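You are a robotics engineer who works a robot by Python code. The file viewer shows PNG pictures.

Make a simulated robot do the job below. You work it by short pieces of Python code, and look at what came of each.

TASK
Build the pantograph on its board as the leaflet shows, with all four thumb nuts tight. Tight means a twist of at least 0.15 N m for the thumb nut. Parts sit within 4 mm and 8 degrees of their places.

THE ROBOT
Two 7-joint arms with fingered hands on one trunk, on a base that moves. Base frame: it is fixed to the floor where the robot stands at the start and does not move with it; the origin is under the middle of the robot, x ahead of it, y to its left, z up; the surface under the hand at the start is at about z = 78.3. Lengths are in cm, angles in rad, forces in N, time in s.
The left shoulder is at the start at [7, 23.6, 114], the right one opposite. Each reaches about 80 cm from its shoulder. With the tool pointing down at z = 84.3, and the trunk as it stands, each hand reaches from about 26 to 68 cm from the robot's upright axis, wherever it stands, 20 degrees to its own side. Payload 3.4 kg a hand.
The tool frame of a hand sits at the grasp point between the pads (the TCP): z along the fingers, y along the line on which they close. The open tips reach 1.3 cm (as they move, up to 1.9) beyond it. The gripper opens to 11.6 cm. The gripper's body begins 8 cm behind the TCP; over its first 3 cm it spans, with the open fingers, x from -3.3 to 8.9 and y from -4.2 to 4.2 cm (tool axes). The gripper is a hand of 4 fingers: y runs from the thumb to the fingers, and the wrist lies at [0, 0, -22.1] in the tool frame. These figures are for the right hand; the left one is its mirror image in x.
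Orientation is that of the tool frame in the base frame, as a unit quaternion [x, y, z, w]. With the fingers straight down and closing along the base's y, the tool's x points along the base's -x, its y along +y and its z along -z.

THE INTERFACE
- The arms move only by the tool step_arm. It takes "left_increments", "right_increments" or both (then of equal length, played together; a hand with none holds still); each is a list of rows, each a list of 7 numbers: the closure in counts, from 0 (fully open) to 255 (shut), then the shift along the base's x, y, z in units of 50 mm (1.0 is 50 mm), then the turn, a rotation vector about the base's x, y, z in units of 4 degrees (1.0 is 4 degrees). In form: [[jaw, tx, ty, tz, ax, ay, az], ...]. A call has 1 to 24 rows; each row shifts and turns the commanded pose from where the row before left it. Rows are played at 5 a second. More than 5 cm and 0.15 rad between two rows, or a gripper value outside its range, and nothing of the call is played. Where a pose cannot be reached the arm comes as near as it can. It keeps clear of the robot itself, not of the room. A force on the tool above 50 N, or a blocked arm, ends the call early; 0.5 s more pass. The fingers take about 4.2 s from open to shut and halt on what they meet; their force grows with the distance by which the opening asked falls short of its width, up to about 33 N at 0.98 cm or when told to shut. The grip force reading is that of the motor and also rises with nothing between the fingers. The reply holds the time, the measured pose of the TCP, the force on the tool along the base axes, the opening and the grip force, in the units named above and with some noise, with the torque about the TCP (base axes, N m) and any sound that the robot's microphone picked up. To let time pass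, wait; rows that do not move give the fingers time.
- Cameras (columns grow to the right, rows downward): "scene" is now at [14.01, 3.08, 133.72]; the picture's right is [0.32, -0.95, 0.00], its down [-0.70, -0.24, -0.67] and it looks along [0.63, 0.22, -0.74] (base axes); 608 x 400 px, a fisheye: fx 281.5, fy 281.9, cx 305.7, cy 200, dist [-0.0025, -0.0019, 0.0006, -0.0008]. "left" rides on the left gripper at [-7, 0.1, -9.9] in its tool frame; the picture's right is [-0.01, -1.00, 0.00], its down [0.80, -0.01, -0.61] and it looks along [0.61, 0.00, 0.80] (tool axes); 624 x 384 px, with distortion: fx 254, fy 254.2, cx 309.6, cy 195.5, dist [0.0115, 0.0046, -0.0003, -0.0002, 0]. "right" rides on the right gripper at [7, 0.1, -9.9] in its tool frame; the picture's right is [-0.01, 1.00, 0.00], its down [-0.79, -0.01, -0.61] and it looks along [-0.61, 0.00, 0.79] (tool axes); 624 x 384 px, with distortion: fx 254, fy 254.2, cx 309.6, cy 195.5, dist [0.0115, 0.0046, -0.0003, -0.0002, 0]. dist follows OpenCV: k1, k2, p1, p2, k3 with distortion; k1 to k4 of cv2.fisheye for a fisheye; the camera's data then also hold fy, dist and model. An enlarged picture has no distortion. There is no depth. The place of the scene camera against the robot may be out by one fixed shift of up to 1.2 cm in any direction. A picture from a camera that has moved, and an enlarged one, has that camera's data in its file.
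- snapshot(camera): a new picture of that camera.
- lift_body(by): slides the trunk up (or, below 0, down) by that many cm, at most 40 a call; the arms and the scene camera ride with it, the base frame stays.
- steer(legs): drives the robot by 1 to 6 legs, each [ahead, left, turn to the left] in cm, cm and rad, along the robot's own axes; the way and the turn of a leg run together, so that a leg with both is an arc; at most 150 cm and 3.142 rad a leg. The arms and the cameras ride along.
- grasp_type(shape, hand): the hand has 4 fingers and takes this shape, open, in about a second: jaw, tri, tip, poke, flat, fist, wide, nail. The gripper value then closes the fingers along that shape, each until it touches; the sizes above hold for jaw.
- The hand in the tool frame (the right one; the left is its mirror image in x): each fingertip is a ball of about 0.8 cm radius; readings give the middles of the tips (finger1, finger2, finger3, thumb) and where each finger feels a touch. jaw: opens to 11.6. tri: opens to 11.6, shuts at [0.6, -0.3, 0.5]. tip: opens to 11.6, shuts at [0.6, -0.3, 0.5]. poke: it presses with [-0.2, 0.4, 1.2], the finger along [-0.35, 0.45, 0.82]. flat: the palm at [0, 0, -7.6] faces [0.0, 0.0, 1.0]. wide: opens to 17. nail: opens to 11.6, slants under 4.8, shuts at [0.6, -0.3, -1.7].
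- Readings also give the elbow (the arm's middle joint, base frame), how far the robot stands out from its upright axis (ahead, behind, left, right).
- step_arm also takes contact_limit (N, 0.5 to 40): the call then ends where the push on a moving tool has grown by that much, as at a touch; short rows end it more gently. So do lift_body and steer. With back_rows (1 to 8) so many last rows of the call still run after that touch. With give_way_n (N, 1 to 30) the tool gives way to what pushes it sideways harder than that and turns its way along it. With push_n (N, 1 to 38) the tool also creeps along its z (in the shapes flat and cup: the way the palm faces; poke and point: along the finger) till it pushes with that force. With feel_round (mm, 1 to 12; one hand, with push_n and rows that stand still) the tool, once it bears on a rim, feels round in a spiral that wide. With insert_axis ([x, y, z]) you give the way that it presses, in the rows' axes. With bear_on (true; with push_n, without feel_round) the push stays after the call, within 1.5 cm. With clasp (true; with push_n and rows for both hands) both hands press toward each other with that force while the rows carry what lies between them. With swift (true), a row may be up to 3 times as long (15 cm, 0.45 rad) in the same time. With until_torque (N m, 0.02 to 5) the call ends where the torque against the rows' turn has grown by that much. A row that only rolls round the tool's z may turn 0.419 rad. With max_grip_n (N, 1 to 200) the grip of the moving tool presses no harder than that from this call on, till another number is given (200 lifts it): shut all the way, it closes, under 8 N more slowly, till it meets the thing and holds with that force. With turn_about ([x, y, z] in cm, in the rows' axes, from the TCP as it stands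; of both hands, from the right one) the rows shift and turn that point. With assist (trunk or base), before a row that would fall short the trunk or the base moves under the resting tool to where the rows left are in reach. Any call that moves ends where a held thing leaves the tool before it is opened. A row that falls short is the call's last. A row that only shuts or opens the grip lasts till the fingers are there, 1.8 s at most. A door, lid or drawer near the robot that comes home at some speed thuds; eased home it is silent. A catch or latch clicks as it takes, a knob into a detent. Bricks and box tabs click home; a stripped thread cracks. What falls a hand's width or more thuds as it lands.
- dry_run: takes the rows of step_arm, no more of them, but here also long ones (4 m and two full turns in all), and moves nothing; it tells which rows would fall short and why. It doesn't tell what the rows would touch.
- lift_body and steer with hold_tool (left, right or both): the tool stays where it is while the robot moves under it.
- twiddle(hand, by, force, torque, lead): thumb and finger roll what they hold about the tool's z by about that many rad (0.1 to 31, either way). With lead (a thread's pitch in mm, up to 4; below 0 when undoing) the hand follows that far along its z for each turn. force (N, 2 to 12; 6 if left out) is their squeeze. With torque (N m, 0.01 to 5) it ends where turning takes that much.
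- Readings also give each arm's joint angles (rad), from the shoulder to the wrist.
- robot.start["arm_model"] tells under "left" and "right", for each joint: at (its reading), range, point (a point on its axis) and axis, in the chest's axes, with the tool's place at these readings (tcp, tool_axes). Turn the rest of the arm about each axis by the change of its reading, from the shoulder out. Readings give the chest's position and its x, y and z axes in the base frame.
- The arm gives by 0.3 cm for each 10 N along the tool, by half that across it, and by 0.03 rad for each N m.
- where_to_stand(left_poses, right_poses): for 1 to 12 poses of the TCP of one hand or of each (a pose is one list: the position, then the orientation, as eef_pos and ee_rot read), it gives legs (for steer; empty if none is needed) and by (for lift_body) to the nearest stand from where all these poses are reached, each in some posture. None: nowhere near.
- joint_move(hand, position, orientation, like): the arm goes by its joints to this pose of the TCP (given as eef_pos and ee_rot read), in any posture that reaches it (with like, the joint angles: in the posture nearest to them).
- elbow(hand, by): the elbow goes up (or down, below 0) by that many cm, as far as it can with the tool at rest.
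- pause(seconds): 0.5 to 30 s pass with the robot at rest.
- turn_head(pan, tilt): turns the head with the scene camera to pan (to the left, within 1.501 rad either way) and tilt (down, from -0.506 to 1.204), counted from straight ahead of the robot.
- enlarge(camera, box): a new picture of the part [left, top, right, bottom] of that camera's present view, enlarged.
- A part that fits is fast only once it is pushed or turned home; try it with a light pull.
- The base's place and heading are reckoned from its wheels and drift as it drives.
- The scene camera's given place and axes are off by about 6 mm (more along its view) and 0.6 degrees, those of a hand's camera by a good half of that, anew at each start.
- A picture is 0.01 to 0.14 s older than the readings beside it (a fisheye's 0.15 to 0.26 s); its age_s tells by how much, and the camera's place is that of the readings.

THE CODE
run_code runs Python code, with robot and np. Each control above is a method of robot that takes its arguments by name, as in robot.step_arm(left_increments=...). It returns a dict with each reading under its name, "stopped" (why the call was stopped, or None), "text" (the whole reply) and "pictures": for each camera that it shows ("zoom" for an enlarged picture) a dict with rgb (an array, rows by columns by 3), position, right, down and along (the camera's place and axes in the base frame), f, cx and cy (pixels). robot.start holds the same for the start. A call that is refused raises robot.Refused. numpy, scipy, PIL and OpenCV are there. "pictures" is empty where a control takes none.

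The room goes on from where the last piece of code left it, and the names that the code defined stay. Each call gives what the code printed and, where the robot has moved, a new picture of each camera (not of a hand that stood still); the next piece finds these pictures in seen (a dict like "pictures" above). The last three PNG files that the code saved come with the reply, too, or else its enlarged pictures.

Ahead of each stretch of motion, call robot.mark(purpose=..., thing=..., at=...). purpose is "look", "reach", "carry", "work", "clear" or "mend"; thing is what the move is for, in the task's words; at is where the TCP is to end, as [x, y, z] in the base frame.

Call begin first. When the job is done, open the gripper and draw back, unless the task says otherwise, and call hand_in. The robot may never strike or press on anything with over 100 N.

Request:
begin()

```text
The code runs in /workdir/runs/start0.
clock: 0.0
left_eef_pos: [40.33, 29.92, 102.02]
left_ee_rot: [-0.001, 1.0, -0.001, -0.001]
left_wrist_force: [0.7, 1.0, 0.5]
left_torque: [-0.02, -0.02, 0.02]
left_grip_width: 11.61
left_grasp_force: 0.1
left_shape: jaw
left_fingertips: [[-1.91, 6.6, 0.47], [1.86, 6.63, 0.45], [1.92, -6.62, 0.49], [-1.91, -6.61, 0.55]]
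left_joint angles: [1.196, 1.173, -0.799, 2.042, -1.51, 2.009, -0.744]
left_elbow: [19.31, 47.67, 111.34]
right_eef_pos: [55.88, -6.21, 106.94]
right_ee_rot: [0.0, 1.0, 0.0, -0.001]
right_wrist_force: [-0.1, -0.2, 0.4]
right_torque: [0.02, 0.0, 0.01]
right_grip_width: 11.6
right_grasp_force: 0.2
right_shape: jaw
right_fingertips: [[1.9, 6.61, 0.48], [-1.87, 6.64, 0.52], [-1.86, -6.57, 0.54], [1.9, -6.59, 0.5]]
right_joint angles: [1.696, 0.155, -1.223, 0.976, -1.676, 1.941, 2.393]
right_elbow: [34.06, -24.92, 118.47]
trunk travel left (down, up): [-64.7, 29.3]
robot x, y, heading: [0.33, -0.17, -0.003]
stands out: [60.9, 26.3, 55.6, 32.6]
chest position: [0.3, 0.16, 113.92]
chest axes: [[1.0, 0.0, -0.003], [0.0, 1.0, -0.0011], [0.003, 0.0011, 1.0]]
head pan, tilt: [0.328, 0.834]
at 0 s; pictures: scene, right, left
```

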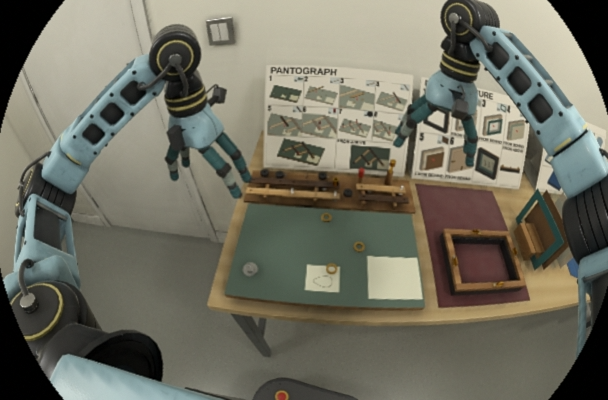

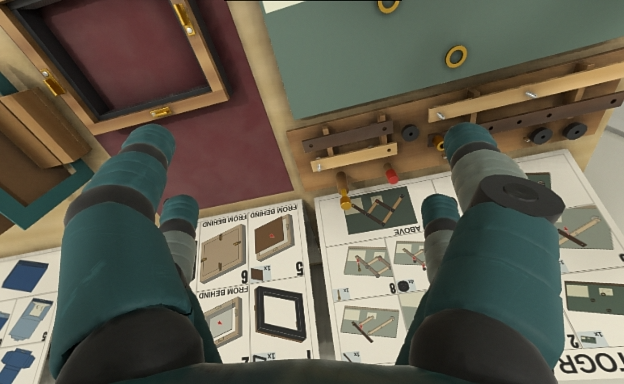

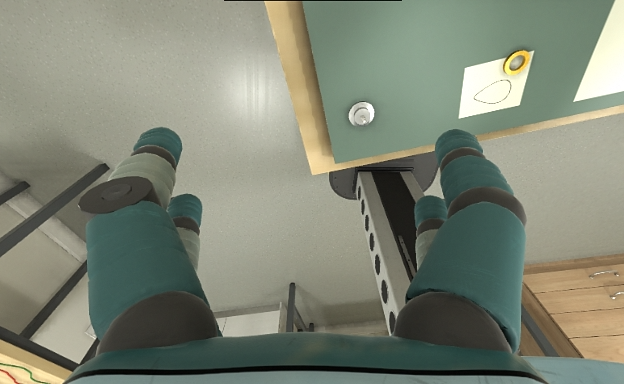

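```python
from PIL import Image
def save(p,name):
    Image.fromarray(np.asarray(p['rgb']).astype(np.uint8)).save(name)
r=robot.enlarge(camera="scene",box=[255,55,420,180]); save(r['pictures']['zoom'],'a.png')
print({k:v for k,v in r['pictures']['zoom'].items() if k!='rgb'}, r['pictures']['zoom']['rgb'].shape)
r=robot.enlarge(camera="scene",box=[235,155,425,225]); save(r['pictures']['zoom'],'b.png')
r=robot.enlarge(camera="scene",box=[215,190,435,320]); save(r['pictures']['zoom'],'c.png')
print(robot.start.keys()); print(robot.start['arm_model'])
```

```text
{'position': array([ 14.01,   3.08, 133.72]), 'right': array([ 3.225e-01, -9.466e-01,  1.000e-04]), 'down': array([-0.7037, -0.2398, -0.6689]), 'along': array([ 0.6331,  0.2156, -0.7434]), 'f': 896.9, 'cx': 179.7, 'cy': 607.0, 'age_s': 0.215} (608, 608, 3)
dict_keys(['stopped', 'text', 'clock', 'left_eef_pos', 'left_ee_rot', 'left_wrist_force', 'left_torque', 'left_grip_width', 'left_grasp_force', 'left_shape', 'left_fingertips', 'left_joint angles', 'left_elbow', 'right_eef_pos', 'right_ee_rot', 'right_wrist_force', 'right_torque', 'right_grip_width', 'right_grasp_force', 'right_shape', 'right_fingertips', 'right_joint angles', 'right_elbow', 'trunk travel left (down, up)', 'robot x, y, heading', 'stands out', 'chest position', 'chest axes', 'head pan, tilt', 'pictures', 'arm_model'])
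{'left': {'at': [1.19468, 1.17321, -0.79988, 2.04186, -1.50919, 2.00922, -0.74421], 'range': [[-1.15192, 2.96706], [-0.40143, 2.56563], [-2.56563, 2.56563], [0.03491, 2.51327], [-2.86234, 2.86234], [-2.00713, 2.00713], [-3.00197, 3.00197]], 'point': [[6.66, 16.79, 0.05], [6.66, 23.48, 0.06], [9.62, 31.05, -1.09], [19.01, 47.91, -2.61], [27.01, 43.43, 1.71], [39.62, 29.67, 10.51], [39.65, 29.68, 5.01]], 'axis': [[0.0, -1.0, -0.0011], [0.3645, -0.001, 0.9312], [-0.3605, -0.9222, 0.1401], [0.3368, -0.2688, -0.9024], [-0.6114, 0.6664, -0.4267], [0.7354, 0.6776, 0.0045], [-0.0049, -0.0013, 1.0]], 'slides': [False, False, False, False, False, False, False], 'tcp': [39.73, 29.7, -11.63], 'tool_axes': [[-1.0, -0.0002, -0.0049], [-0.0002, 1.0, 0.0013], [0.0049, 0.0013, -1.0]]}, 'right': {'at': [1.69594, 0.15533, -1.22417, 0.97616, -1.67639, 1.94133, 2.3932], 'range': [[-1.15192, 2.96706], [-0.40143, 2.56563], [-2.56563, 2.56563], [0.03491, 2.51327], [-2.86234, 2.86234], [-2.00713, 2.00713], [-3.00197, 3.00197]], 'point': [[6.66, -17.04, 0.01], [6.66, -23.73, 0.0], [14.7, -25.01, 1.04], [33.75, -25.31, 4.47], [42.06, -20.54, 7.76], [55.11, -6.45, 15.31], [55.14, -6.44, 9.81]], 'axis': [[0.0, -1.0, -0.0011], [0.1278, 0.0011, -0.9918], [0.9798, -0.1549, 0.1261], [-0.1724, -0.3367, 0.9257], [0.6325, 0.6826, 0.3661], [-0.7328, 0.6805, -0.0028], [0.0049, 0.0012, -1.0]], 'slides': [False, False, False, False, False, False, False], 'tcp': [55.22, -6.42, -6.83], 'tool_axes': [[-1.0, 0.0, -0.0049], [0.0, 1.0, 0.0012], [0.0049, 0.0012, -1.0]]}}
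at 0 s; pictures: a.png, b.png, c.png
```

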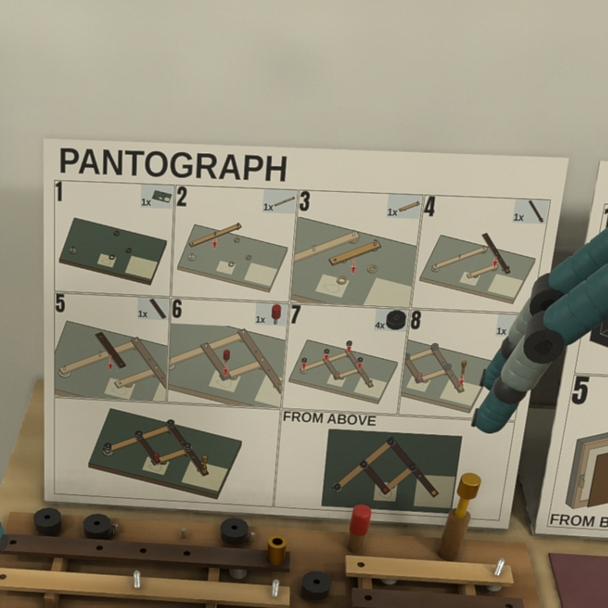

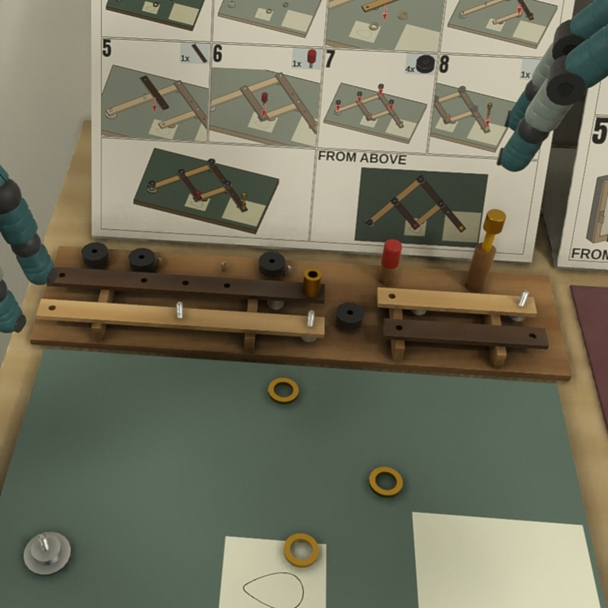

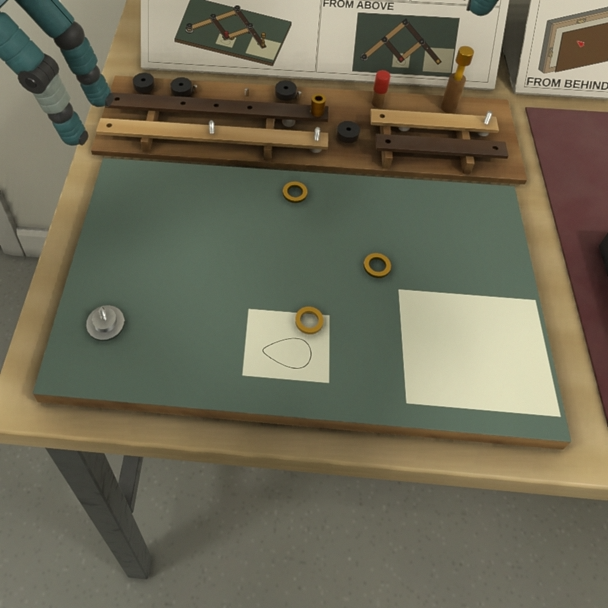

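```python
def zoom(cam,box,name=None):
    p=robot.enlarge(camera=cam,box=[int(round(b)) for b in box])['pictures']['zoom']
    if name: save(p,name)
    return p
ps=[zoom('scene',b) for b in ([266,72,306,112],[300,72,340,112],[336,74,376,114],[372,76,412,116])]
def tile(ps,name,n=2):
    ims=[np.asarray(p['rgb']) if isinstance(p,dict) else p for p in ps]
    rows=[np.hstack(ims[i:i+n]) for i in range(0,len(ims),n)]
    Image.fromarray(np.vstack(rows).astype(np.uint8)).save(name)
tile(ps,'a.png')
ps=[zoom('scene',b) for b in ([264,102,304,142],[300,103,340,143],[335,105,375,145],[368,106,408,146])]
tile(ps,'b.png')
ps=[zoom('scene',b) for b in ([272,130,326,180],[344,135,394,180])]
tile(ps,'c.png')
```

```text
at 0 s; pictures: a.png, b.png, c.png
```

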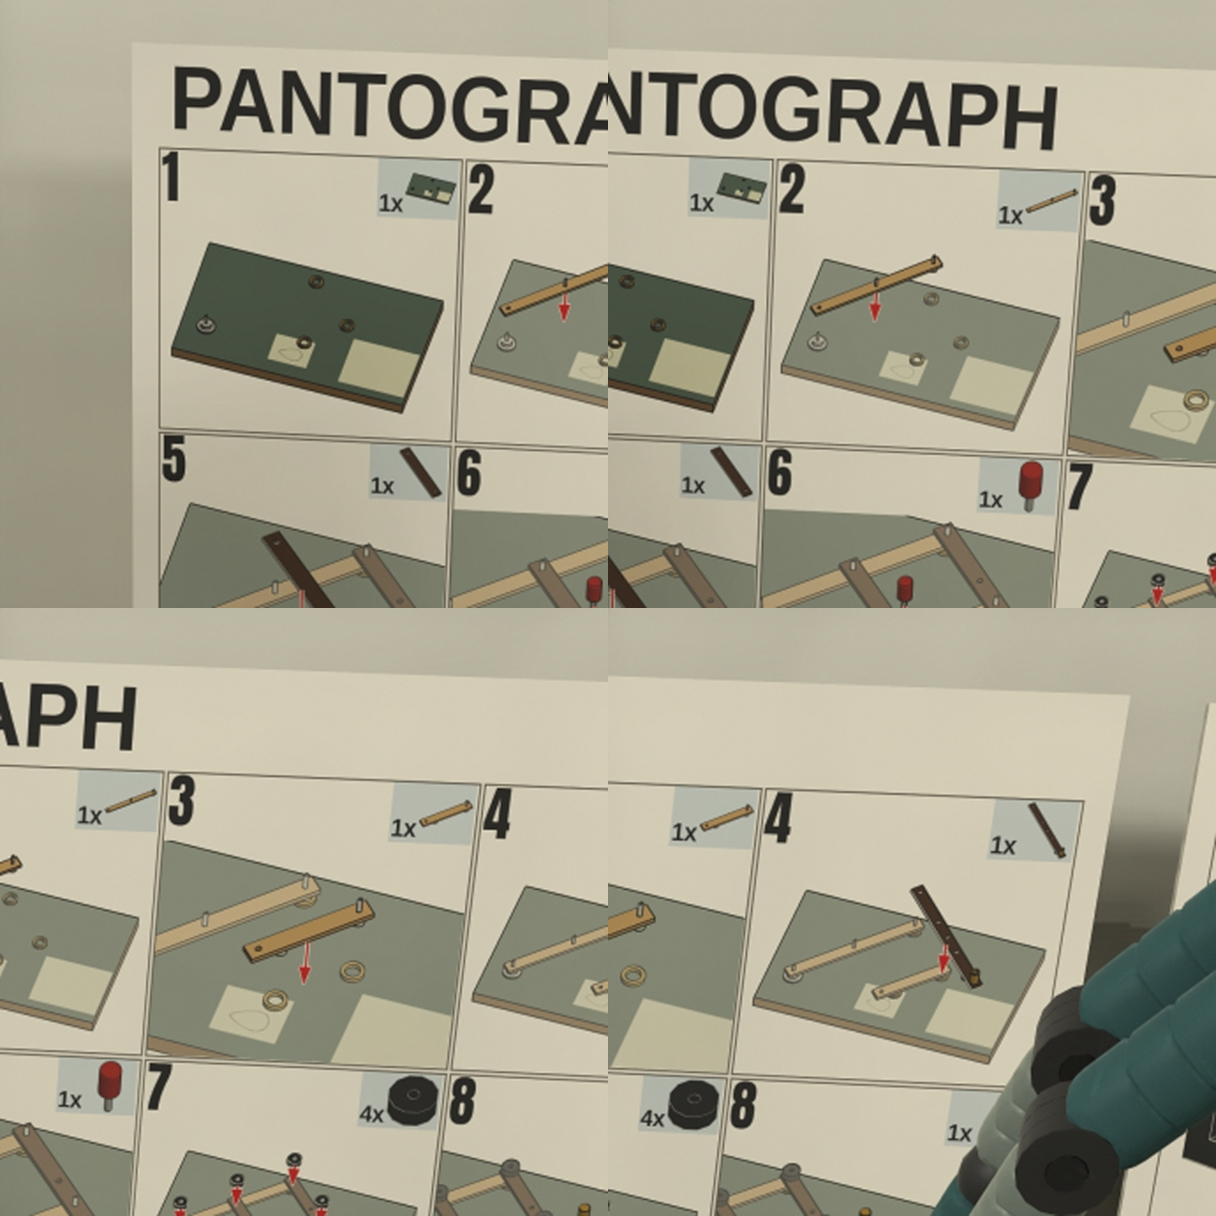

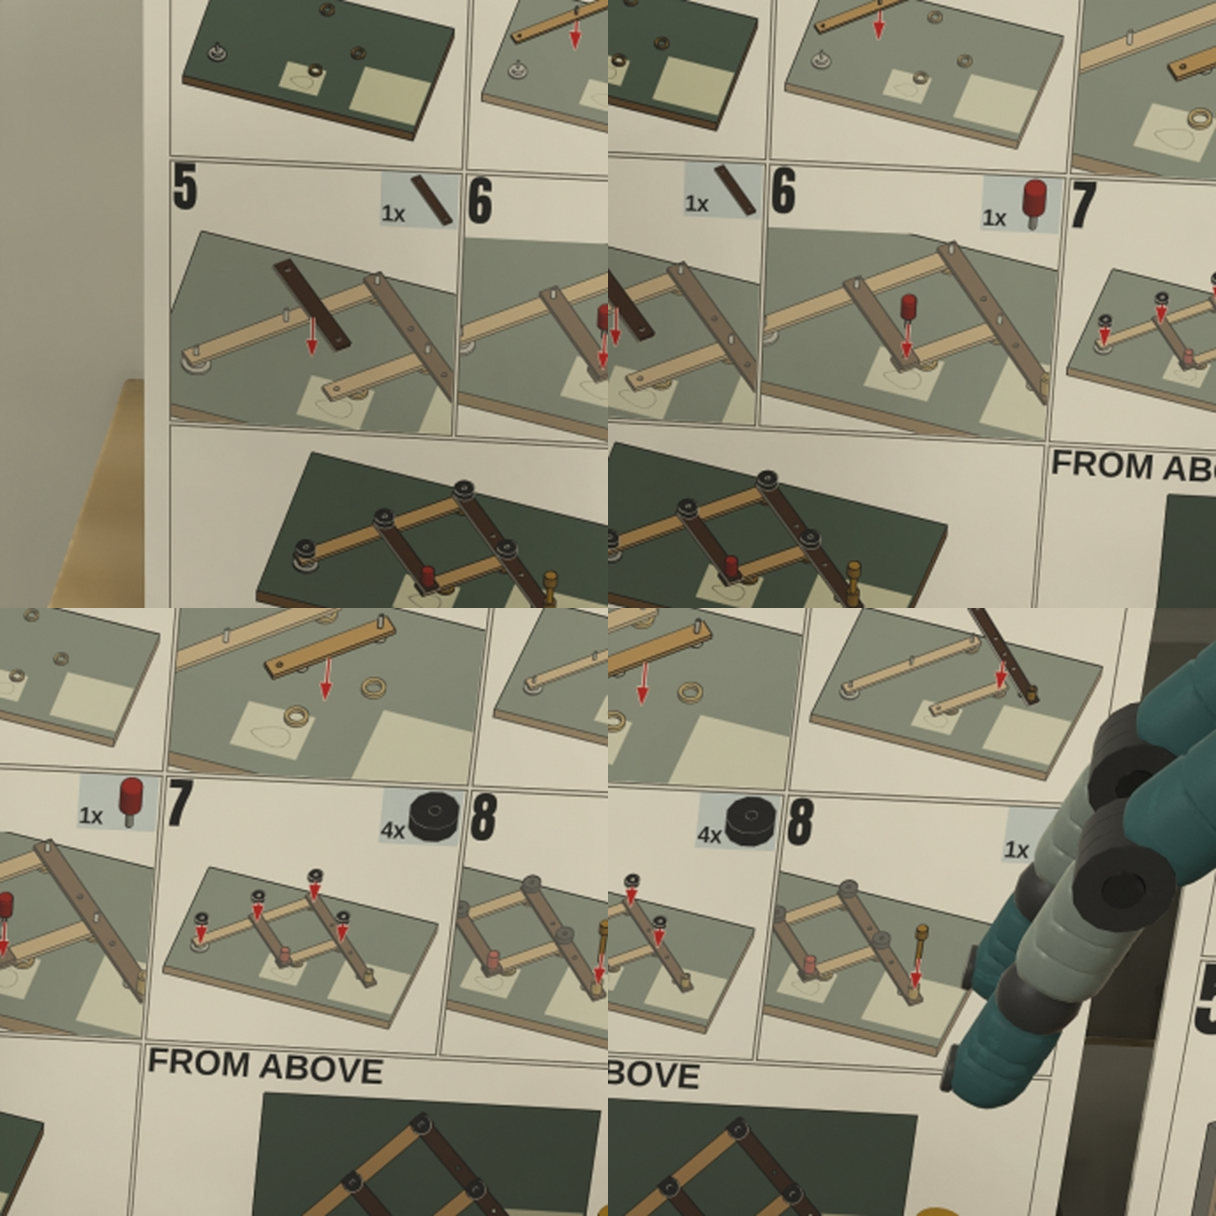

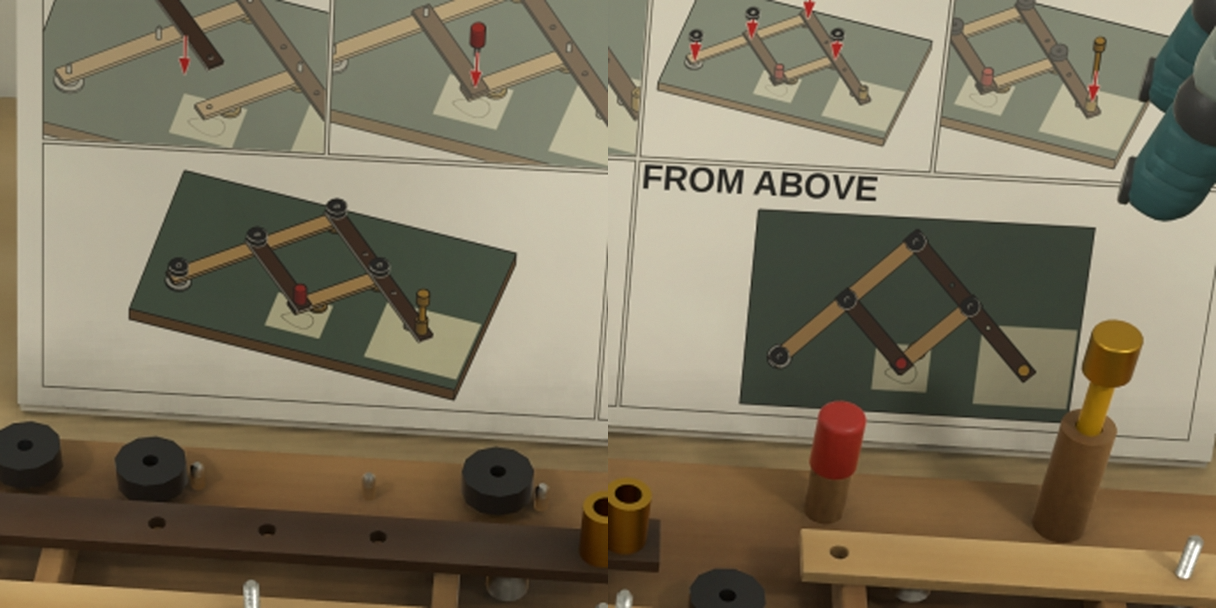

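```python
Z={}
for k,b in dict(s1=[240,158,290,208],s2=[278,160,328,210],s3=[315,162,365,212],s4=[350,158,412,220]).items(): Z[k]=zoom('scene',b)
tile([Z[k] for k in ('s1','s2','s3','s4')],'a.png')
for k,b in dict(s5=[232,250,272,290],s6=[306,198,346,238],s7=[338,226,378,266],s8=[304,255,344,295]).items(): Z[k]=zoom('scene',b)
tile([Z[k] for k in ('s5','s6','s7','s8')],'b.png')
for k,b in dict(r1=[285,85,425,225],r2=[400,30,530,160],r3=[494,30,624,160],r4=[340,0,480,140]).items(): Z[k]=zoom('right',b)
tile([Z[k] for k in ('r1','r2','r3','r4')],'c.png')
for k in Z: print(k,{a:b for a,b in Z[k].items() if a!='rgb'},Z[k]['rgb'].shape)
```

```text
s1 {'position': array([ 14.01,   3.08, 133.72]), 'right': array([ 3.225e-01, -9.466e-01,  1.000e-04]), 'down': array([-0.7037, -0.2398, -0.6689]), 'along': array([ 0.6331,  0.2156, -0.7434]), 'f': 2268.1, 'cx': 639.0, 'cy': 444.5, 'age_s': 0.215} (608, 608, 3)
s2 {'position': array([ 14.01,   3.08, 133.72]), 'right': array([ 3.225e-01, -9.466e-01,  1.000e-04]), 'down': array([-0.7037, -0.2398, -0.6689]), 'along': array([ 0.6331,  0.2156, -0.7434]), 'f': 2268.1, 'cx': 326.0, 'cy': 426.0, 'age_s': 0.215} (608, 608, 3)
s3 {'position': array([ 14.01,   3.08, 133.72]), 'right': array([ 3.225e-01, -9.466e-01,  1.000e-04]), 'down': array([-0.7037, -0.2398, -0.6689]), 'along': array([ 0.6331,  0.2156, -0.7434]), 'f': 2268.1, 'cx': 22.0, 'cy': 410.6, 'age_s': 0.215} (608, 608, 3)
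s4 {'position': array([ 14.01,   3.08, 133.72]), 'right': array([ 3.225e-01, -9.466e-01,  1.000e-04]), 'down': array([-0.7037, -0.2398, -0.6689]), 'along': array([ 0.6331,  0.2156, -0.7434]), 'f': 2268.1, 'cx': -330.1, 'cy': 398.5, 'age_s': 0.215} (608, 608, 3)
s5 {'position': array([ 14.01,   3.08, 133.72]), 'right': array([ 3.225e-01, -9.466e-01,  1.000e-04]), 'down': array([-0.7037, -0.2398, -0.6689]), 'along': array([ 0.6331,  0.2156, -0.7434]), 'f': 2268.1, 'cx': 756.9, 'cy': -284.6, 'age_s': 0.215} (608, 608, 3)
s6 {'position': array([ 14.01,   3.08, 133.72]), 'right': array([ 3.225e-01, -9.466e-01,  1.000e-04]), 'down': array([-0.7037, -0.2398, -0.6689]), 'along': array([ 0.6331,  0.2156, -0.7434]), 'f': 2268.1, 'cx': 138.3, 'cy': 156.9, 'age_s': 0.215} (608, 608, 3)
s7 {'position': array([ 14.01,   3.08, 133.72]), 'right': array([ 3.225e-01, -9.466e-01,  1.000e-04]), 'down': array([-0.7037, -0.2398, -0.6689]), 'along': array([ 0.6331,  0.2156, -0.7434]), 'f': 2268.1, 'cx': -130.8, 'cy': -78.4, 'age_s': 0.215} (608, 608, 3)
s8 {'position': array([ 14.01,   3.08, 133.72]), 'right': array([ 3.225e-01, -9.466e-01,  1.000e-04]), 'down': array([-0.7037, -0.2398, -0.6689]), 'along': array([ 0.6331,  0.2156, -0.7434]), 'f': 2268.1, 'cx': 148.9, 'cy': -320.6, 'age_s': 0.215} (608, 608, 3)
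r1 {'position': array([ 48.77,  -6.1 , 116.81]), 'right': array([9.7e-03, 1.0e+00, 3.0e-04]), 'down': array([ 0.7952, -0.0079,  0.6063]), 'along': array([ 0.6063, -0.0057, -0.7952]), 'f': 695.2, 'cx': 188.0, 'cy': 301.3, 'age_s': 0.04} (382, 624, 3)
r2 {'position': array([ 48.77,  -6.1 , 116.81]), 'right': array([9.7e-03, 1.0e+00, 3.0e-04]), 'down': array([ 0.7952, -0.0079,  0.6063]), 'along': array([ 0.6063, -0.0057, -0.7952]), 'f': 752.0, 'cx': -143.5, 'cy': 485.6, 'age_s': 0.04} (382, 624, 3)
r3 {'position': array([ 48.77,  -6.1 , 116.81]), 'right': array([9.7e-03, 1.0e+00, 3.0e-04]), 'down': array([ 0.7952, -0.0079,  0.6063]), 'along': array([ 0.6063, -0.0057, -0.7952]), 'f': 755.3, 'cx': -314.4, 'cy': 484.4, 'age_s': 0.04} (382, 624, 3)
r4 {'position': array([ 48.77,  -6.1 , 116.81]), 'right': array([9.7e-03, 1.0e+00, 3.0e-04]), 'down': array([ 0.7952, -0.0079,  0.6063]), 'along': array([ 0.6063, -0.0057, -0.7952]), 'f': 702.5, 'cx': 36.0, 'cy': 534.2, 'age_s': 0.04} (382, 624, 3)
at 0 s; pictures: a.png, b.png, c.png
```

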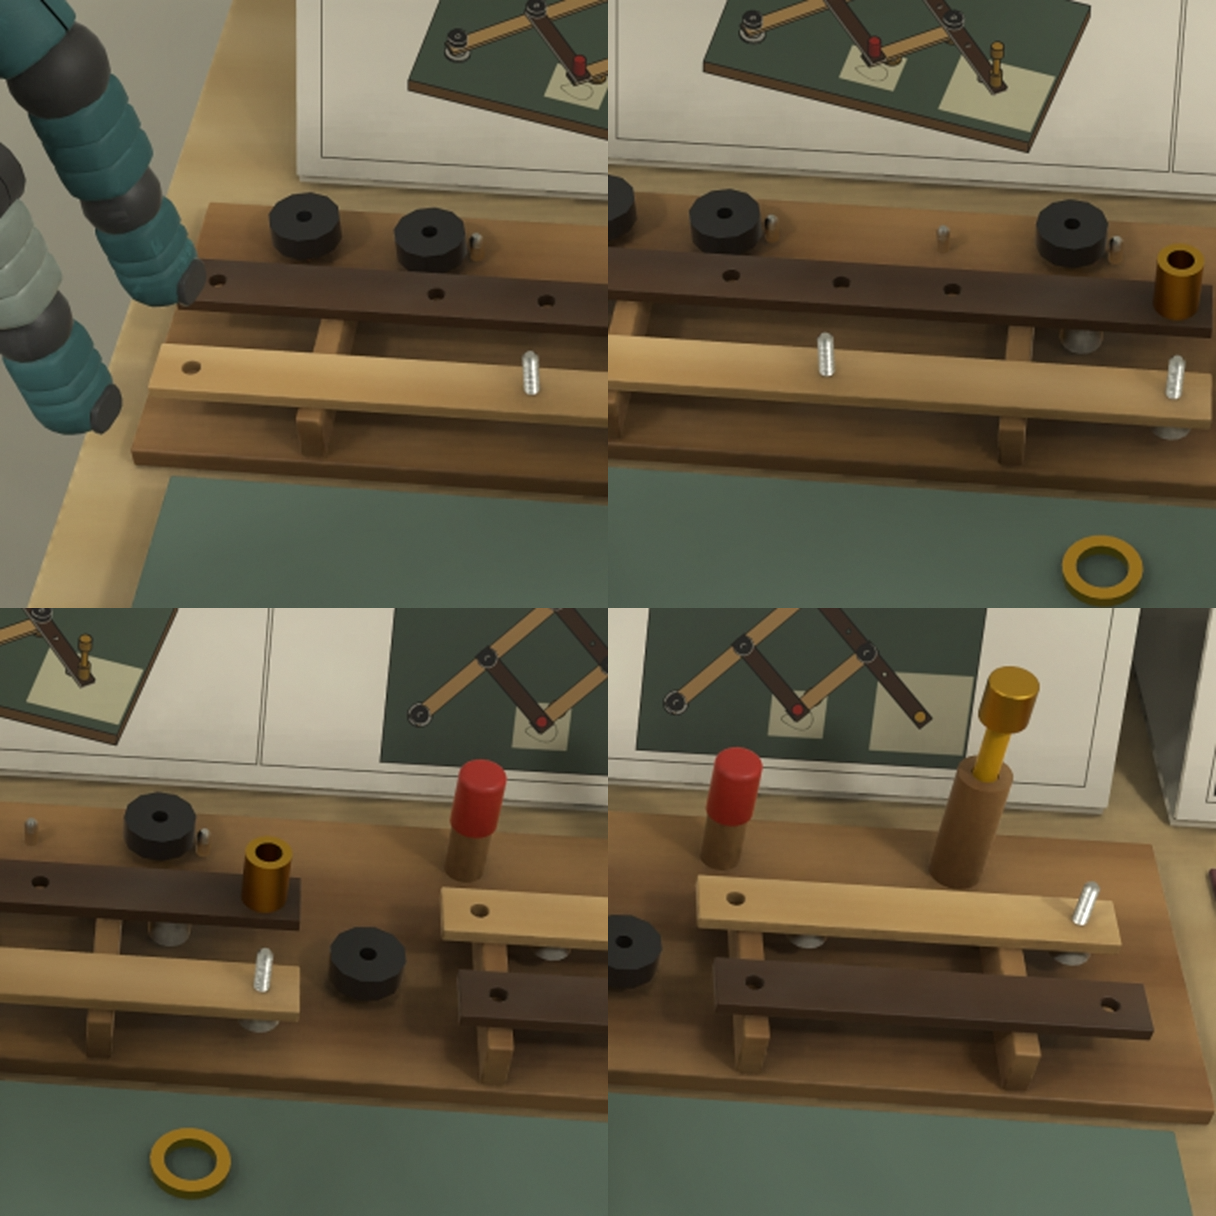

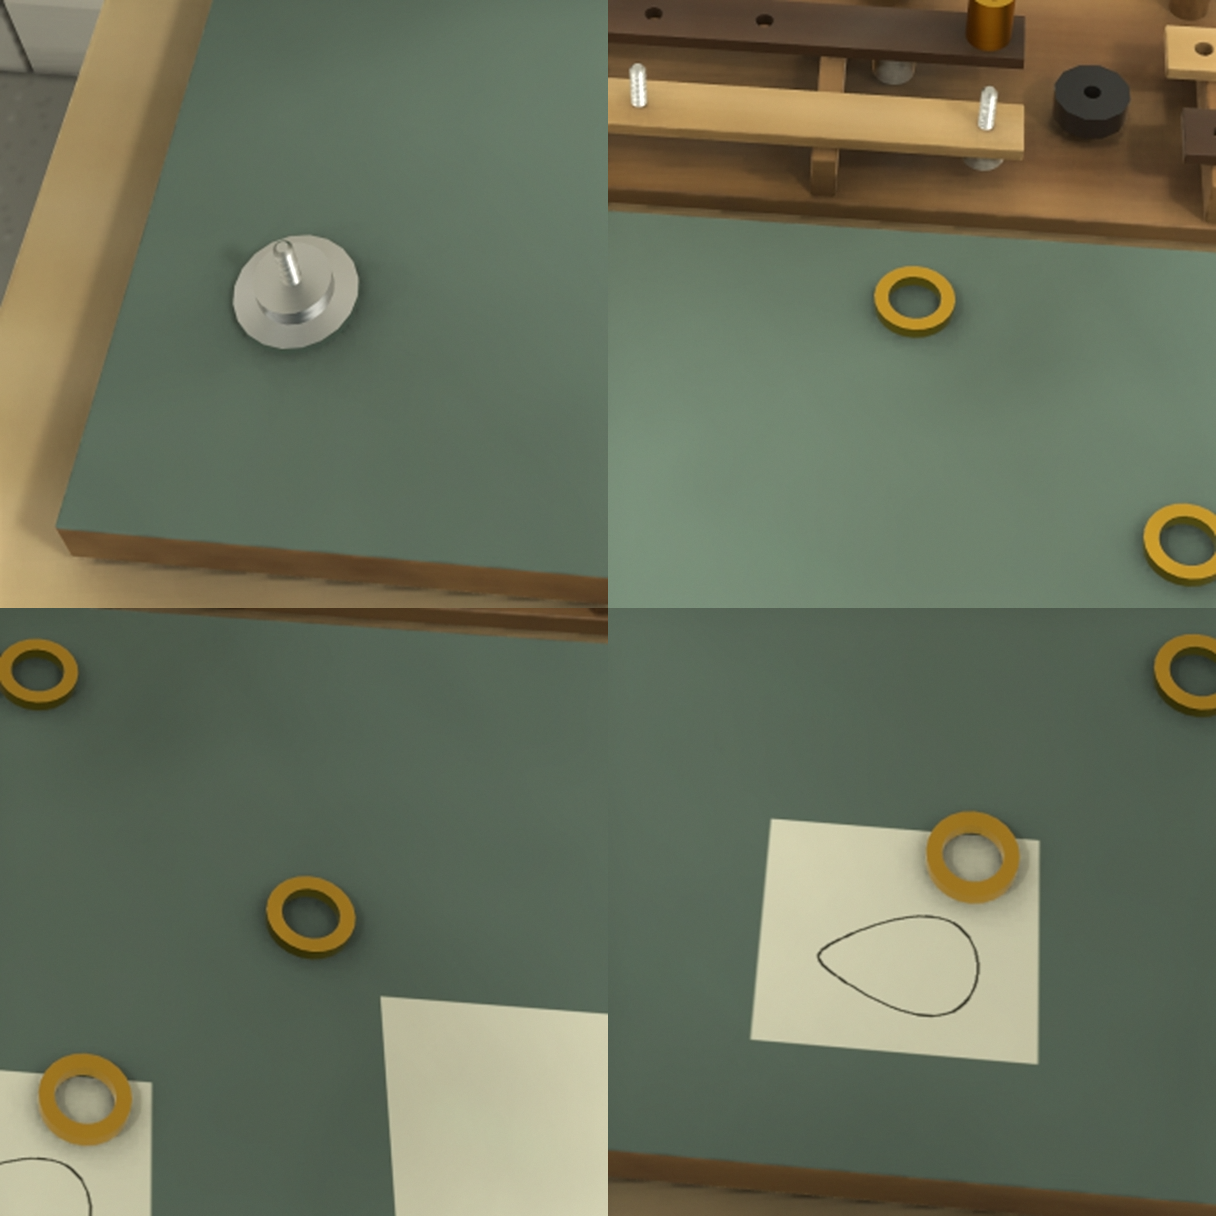

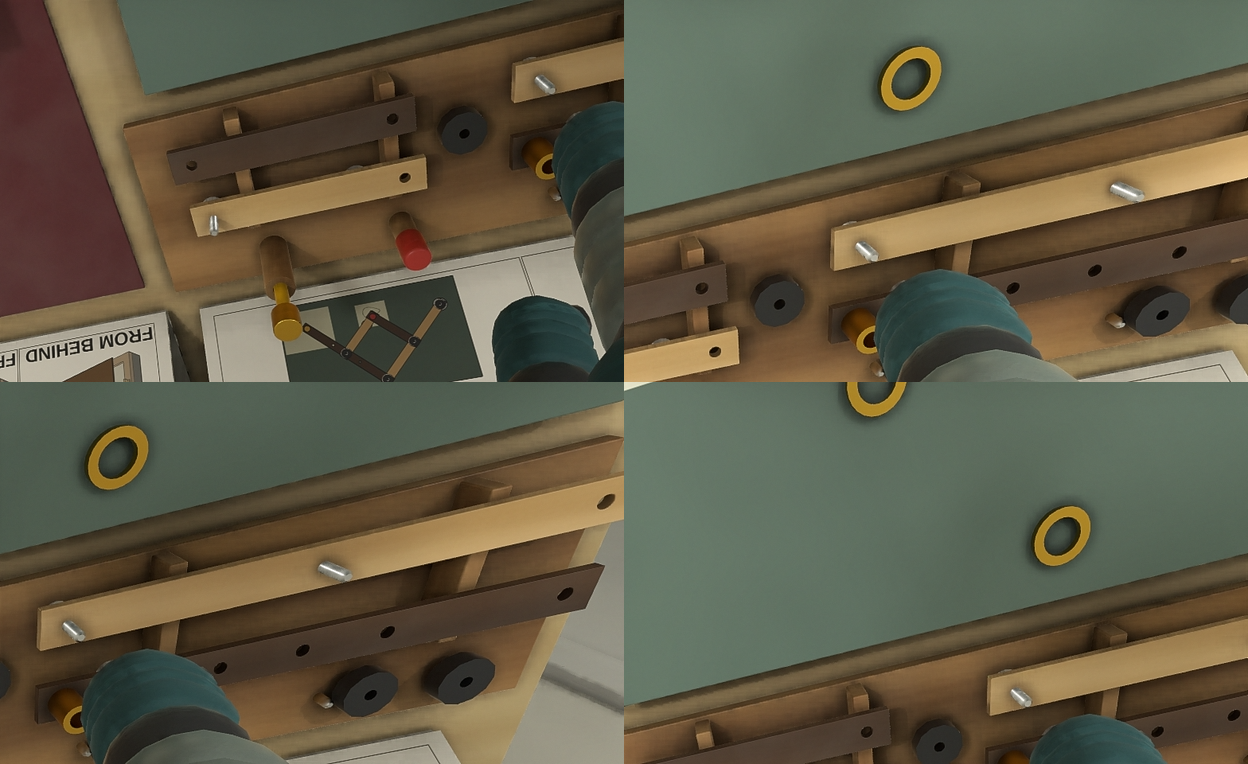

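```python
for k,b in dict(l1=[320,80,424,170],l2=[450,40,554,125],l3=[540,40,624,120]).items(): Z[k]=zoom('left',b)
Z['r5']=zoom('right',[250,0,420,100])
tile([Z[k] for k in ('l1','l2','l3','r5')],'a.png')
Z['s9']=zoom('scene',[365,250,430,315]); Z['s10']=zoom('scene',[215,250,280,315])
tile([Z['s9'],Z['s10']],'b.png')
def ray(p,u,v):
    d=np.array(p['along'])+np.array(p['right'])*(u-p['cx'])/p['f']+np.array(p['down'])*(v-p['cy'])/p['f']
    return np.array(p['position'],float),d/np.linalg.norm(d)
def onz(p,u,v,z):
    o,d=ray(p,u,v); return o+d*(z-o[2])/d[2]
def tri(obs):
    A=np.zeros((3,3));b=np.zeros(3);rs=[ray(*o) for o in obs]
    for o,d in rs:
        M=np.eye(3)-np.outer(d,d);A+=M;b+=M@o
    x=np.linalg.solve(A,b)
    return x.round(2),[round(float(np.linalg.norm(np.cross(x-o,d))),2) for o,d in rs]
np.set_printoptions(suppress=True,precision=3,linewidth=160)
print('ringA',tri([(Z['s6'],915-608,298),(Z['r2'],911-624,78)]))
print('LL hole',tri([(Z['s1'],191,367),(Z['r3'],606,501-382)]))
print('LD hole0',tri([(Z['s1'],218,280),(Z['r3'],565,594-382)]))
print('LD hole1',tri([(Z['s1'],436,293),(Z['r3'],388,632-382)]))
print('LD hole2',tri([(Z['s1'],546,300),(Z['r3'],303,650-382)]))
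print('LD hole3',tri([(Z['s2'],952-608,289),(Z['r3'],221,668-382)]))
print('SL hole',tri([(Z['s4'],736-608,898-608),(Z['r1'],405,177)]))
print('SD hole0',tri([(Z['s4'],754-608,982-608),(Z['r1'],392,118)]))
print('SD hole1',tri([(Z['s4'],1110-608,1004-608),(Z['r1'],191,165)]))
print('nut4',tri([(Z['s3'],368,954-608),(Z['r1'],464,133)]))
print('nut1',tri([(Z['s1'],304,216),(Z['r3'],466,682-382)]))
print('nut2',tri([(Z['s1'],429,231),(Z['r3'],370,695-382)]))
print('red',tri([(Z['s4'],738-608,765-608),(Z['r1'],417,258)]))
print('pencil',tri([(Z['s4'],1013-608,686-608),(Z['r1'],287,330)]))
print('board corner',tri([(Z['s4'],1174-608,1132-608),(Z['r1'],145,94)]))
```

```text
ringA (array([54.39, 11.63, 81.99]), [0.04, 0.04])
LL hole (array([56.13, 32.23, 82.55]), [0.02, 0.02])
LD hole0 (array([59.95, 33.16, 82.56]), [0.01, 0.01])
LD hole1 (array([61.62, 26.2 , 82.59]), [0.04, 0.04])
LD hole2 (array([62.46, 22.72, 82.58]), [0.05, 0.05])
LD hole3 (array([63.3 , 19.24, 82.58]), [0.04, 0.04])
SL hole (array([66.47,  5.6 , 82.66]), [0.07, 0.07])
SD hole0 (array([63.13,  4.36, 82.6 ]), [0.09, 0.09])
SD hole1 (array([65.58, -6.01, 82.77]), [0.09, 0.09])
nut4 (array([64.39,  8.63, 81.7 ]), [0.07, 0.07])
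nut1 (array([64.52, 32.28, 81.68]), [0.02, 0.02])
nut2 (array([65.2 , 27.98, 81.64]), [0.04, 0.04])
red (array([70.65,  6.61, 84.4 ]), [0.1, 0.1])
pencil (array([72.57, -0.99, 88.27]), [0.07, 0.07])
board corner (array([62.01, -8.39, 81.8 ]), [0.05, 0.05])
at 0 s; pictures: a.png, b.png
```

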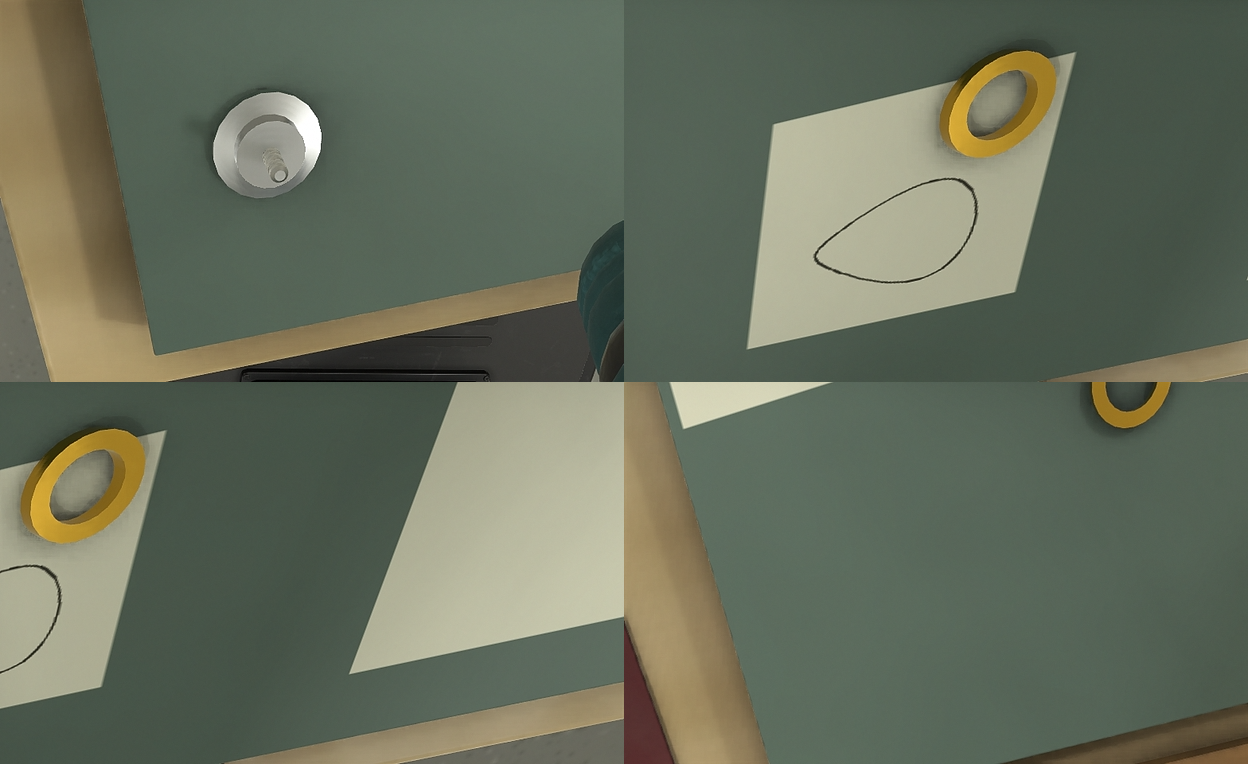

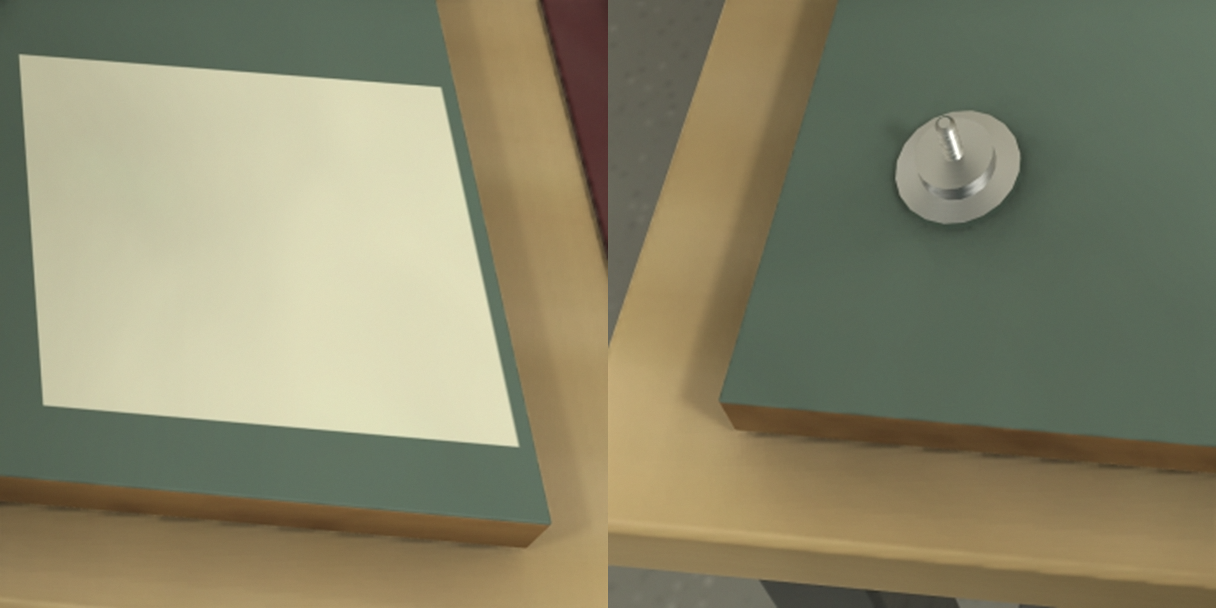

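```python
print('pivot tip',tri([(Z['s5'],282,247),(Z['l1'],279,175)]))
print('pivot base',tri([(Z['s5'],296,292),(Z['l1'],267,145)]))
print('pivot shoulder',tri([(Z['s5'],294,277),(Z['l1'],271,155)]))
print('corner',tri([(Z['s5'],57,527),(Z['l1'],155,355)]))
print('ringC',tri([(Z['s8'],973-608,853-608),(Z['l2'],1003-624,104)]))
print('paper',tri([(Z['s8'],772-608,819-608),(Z['l2'],773-624,124)]))
print('paper',tri([(Z['s8'],1039-608,841-608),(Z['l2'],1076-624,52)]))
print('paper',tri([(Z['s8'],1038-608,1063-608),(Z['l2'],1015-624,292)]))
print('paper',tri([(Z['s8'],751-608,1038-608),(Z['l2'],747-624,349)]))
print('paper2',tri([(Z['s9'],43,405),(Z['l3'],349,673-382)]))
print('paper2',tri([(Z['s9'],441,87),(Z['r5'],683-624,428-382)]))
print('ringB',onz(Z['s7'],311,914-608,82))
print('LL stud1 tip',tri([(Z['s2'],825-608,336),(Z['r3'],347,576-382)]))
print('LL stud1 base',tri([(Z['s2'],826-608,372),(Z['r3'],324,568-382)]))
print('LL stud2 tip',tri([(Z['s2'],1178-608,359),(Z['r3'],81,636-382)]))
print('LL stud2 base',tri([(Z['s2'],1174-608,394),(Z['r3'],68,626-382)]))
print('SL stud tip',tri([(Z['s4'],1093-608,886-608),(Z['r1'],213,231)]))
print('SL stud base',tri([(Z['s4'],1079-608,920-608),(Z['r1'],214,216)]))
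print('tray corner',tri([(Z['s4'],1212-608,1110-608),(Z['r1'],124,127)]))
for n,(k,u,v) in dict(a=('s4',717-608,958-608),b=('s4',714-608,994-608),c=('s4',1144-608,985-608),d=('s4',1152-608,1023-608)).items():
    print(n,onz(Z[k],u,v,82.6))
print(robot.start['text'])
help(robot.step_arm); print([m for m in dir(robot) if not m.startswith('_')])
```

```text
pivot tip (array([36.39, 23.34, 83.17]), [0.21, 0.21])
pivot base (array([36.38, 23.31, 80.87]), [0.19, 0.19])
pivot shoulder (array([36.39, 23.29, 81.64]), [0.23, 0.23])
corner (array([29.17, 26.06, 80.57]), [0.18, 0.18])
ringC (array([42.14,  7.06, 80.83]), [0.27, 0.27])
paper (array([41.59, 12.32, 80.48]), [0.29, 0.29])
paper (array([43.23,  5.56, 80.43]), [0.28, 0.28])
paper (array([37.48,  4.15, 80.46]), [0.27, 0.27])
paper (array([35.84, 10.91, 80.5 ]), [0.26, 0.26])
paper2 (array([37.85, -2.01, 80.39]), [0.26, 0.26])
paper2 (array([ 49.89, -10.97,  81.68]), [0.03, 0.03])
ringB [48.821  2.511 82.   ]
LL stud1 tip (array([58.65, 21.77, 84.07]), [0.06, 0.06])
LL stud1 base (array([58.73, 21.86, 82.46]), [0.01, 0.01])
LL stud2 tip (array([61.1 , 11.3 , 84.16]), [0.07, 0.07])
LL stud2 base (array([61.19, 11.35, 82.57]), [0.01, 0.01])
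SL stud tip (array([68.76, -4.82, 84.38]), [0.12, 0.12])
SL stud base (array([68.59, -4.74, 83.03]), [0.1, 0.1])
tray corner (array([64.27, -9.68, 80.69]), [0.07, 0.07])
a [63.833  5.707 82.6  ]
b [62.317  5.493 82.6  ]
c [66.926 -6.88  82.6  ]
d [65.406 -7.233 82.6  ]
clock: 0.0
left_eef_pos: [40.33, 29.92, 102.02]
left_ee_rot: [-0.001, 1.0, -0.001, -0.001]
left_wrist_force: [0.7, 1.0, 0.5]
left_torque: [-0.02, -0.02, 0.02]
left_grip_width: 11.61
left_grasp_force: 0.1
left_shape: jaw
left_fingertips: [[-1.91, 6.6, 0.47], [1.86, 6.63, 0.45], [1.92, -6.62, 0.49], [-1.91, -6.61, 0.55]]
left_joint angles: [1.196, 1.173, -0.799, 2.042, -1.51, 2.009, -0.744]
left_elbow: [19.31, 47.67, 111.34]
right_eef_pos: [55.88, -6.21, 106.94]
right_ee_rot: [0.0, 1.0, 0.0, -0.001]
right_wrist_force: [-0.1, -0.2, 0.4]
right_torque: [0.02, 0.0, 0.01]
right_grip_width: 11.6
right_grasp_force: 0.2
right_shape: jaw
right_fingertips: [[1.9, 6.61, 0.48], [-1.87, 6.64, 0.52], [-1.86, -6.57, 0.54], [1.9, -6.59, 0.5]]
right_joint angles: [1.696, 0.155, -1.223, 0.976, -1.676, 1.941, 2.393]
right_elbow: [34.06, -24.92, 118.47]
trunk travel left (down, up): [-64.7, 29.3]
robot x, y, heading: [0.33, -0.17, -0.003]
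stands out: [60.9, 26.3, 55.6, 32.6]
chest position: [0.3, 0.16, 113.92]
chest axes: [[1.0, 0.0, -0.003], [0.0, 1.0, -0.0011], [0.003, 0.0011, 1.0]]
head pan, tilt: [0.328, 0.834]
Help on function call in module __main__:

call(**given)

['Refused', 'start']
at 0 s; pictures: none, as the robot has not moved
```

```python
from scipy.spatial.transform import Rotation as Rot
Z['l4']=zoom('left',[270,130,500,370])
Z['s11']=zoom('scene',[190,270,400,400])
Z['s12']=zoom('scene',[255,55,420,180])
save(Z['l4'],'a.png');save(Z['s11'],'b.png')
Z['r6']=zoom('right',[300,130,624,384],'c.png')
def Rdown(xdeg):
    a=np.radians(xdeg); x=np.array([np.cos(a),np.sin(a),0]); z=np.array([0,0,-1.]); return Rot.from_matrix(np.c_[x,np.cross(z,x),z])
def pose(p,xdeg): return list(map(float,p))+list(map(float,Rdown(xdeg).as_quat()))
Lp=[pose([58,28,82],-76.7),pose([41.5,20.3,82],-31.5),pose([62,28.5,82],-76.7),pose([52,7.3,82.5],-121.5),pose([65.3,33,81],-166),pose([36.4,23.3,83],-120),pose([45.7,17.6,83],-120)]
Rp=[pose([68.3,0.5,82],-76.7),pose([44.7,5.5,82],-31.5),pose([65,-0.7,82],-76.7),pose([43,13,82.5],-121.5),pose([71.5,6.8,83],-166),pose([73.5,-1,87],-166),pose([73.5,-1,95],-166),pose([43.5,-6.7,87],-166)]
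r=robot.where_to_stand(left_poses=Lp,right_poses=Rp); print(r['text'])
```

```text
legs: [[22.5, -7.5, 0.0], [0.0, 0.0, 0.262]]
by: 10.0
at 0 s; pictures: scene, a.png, b.png, c.png
```

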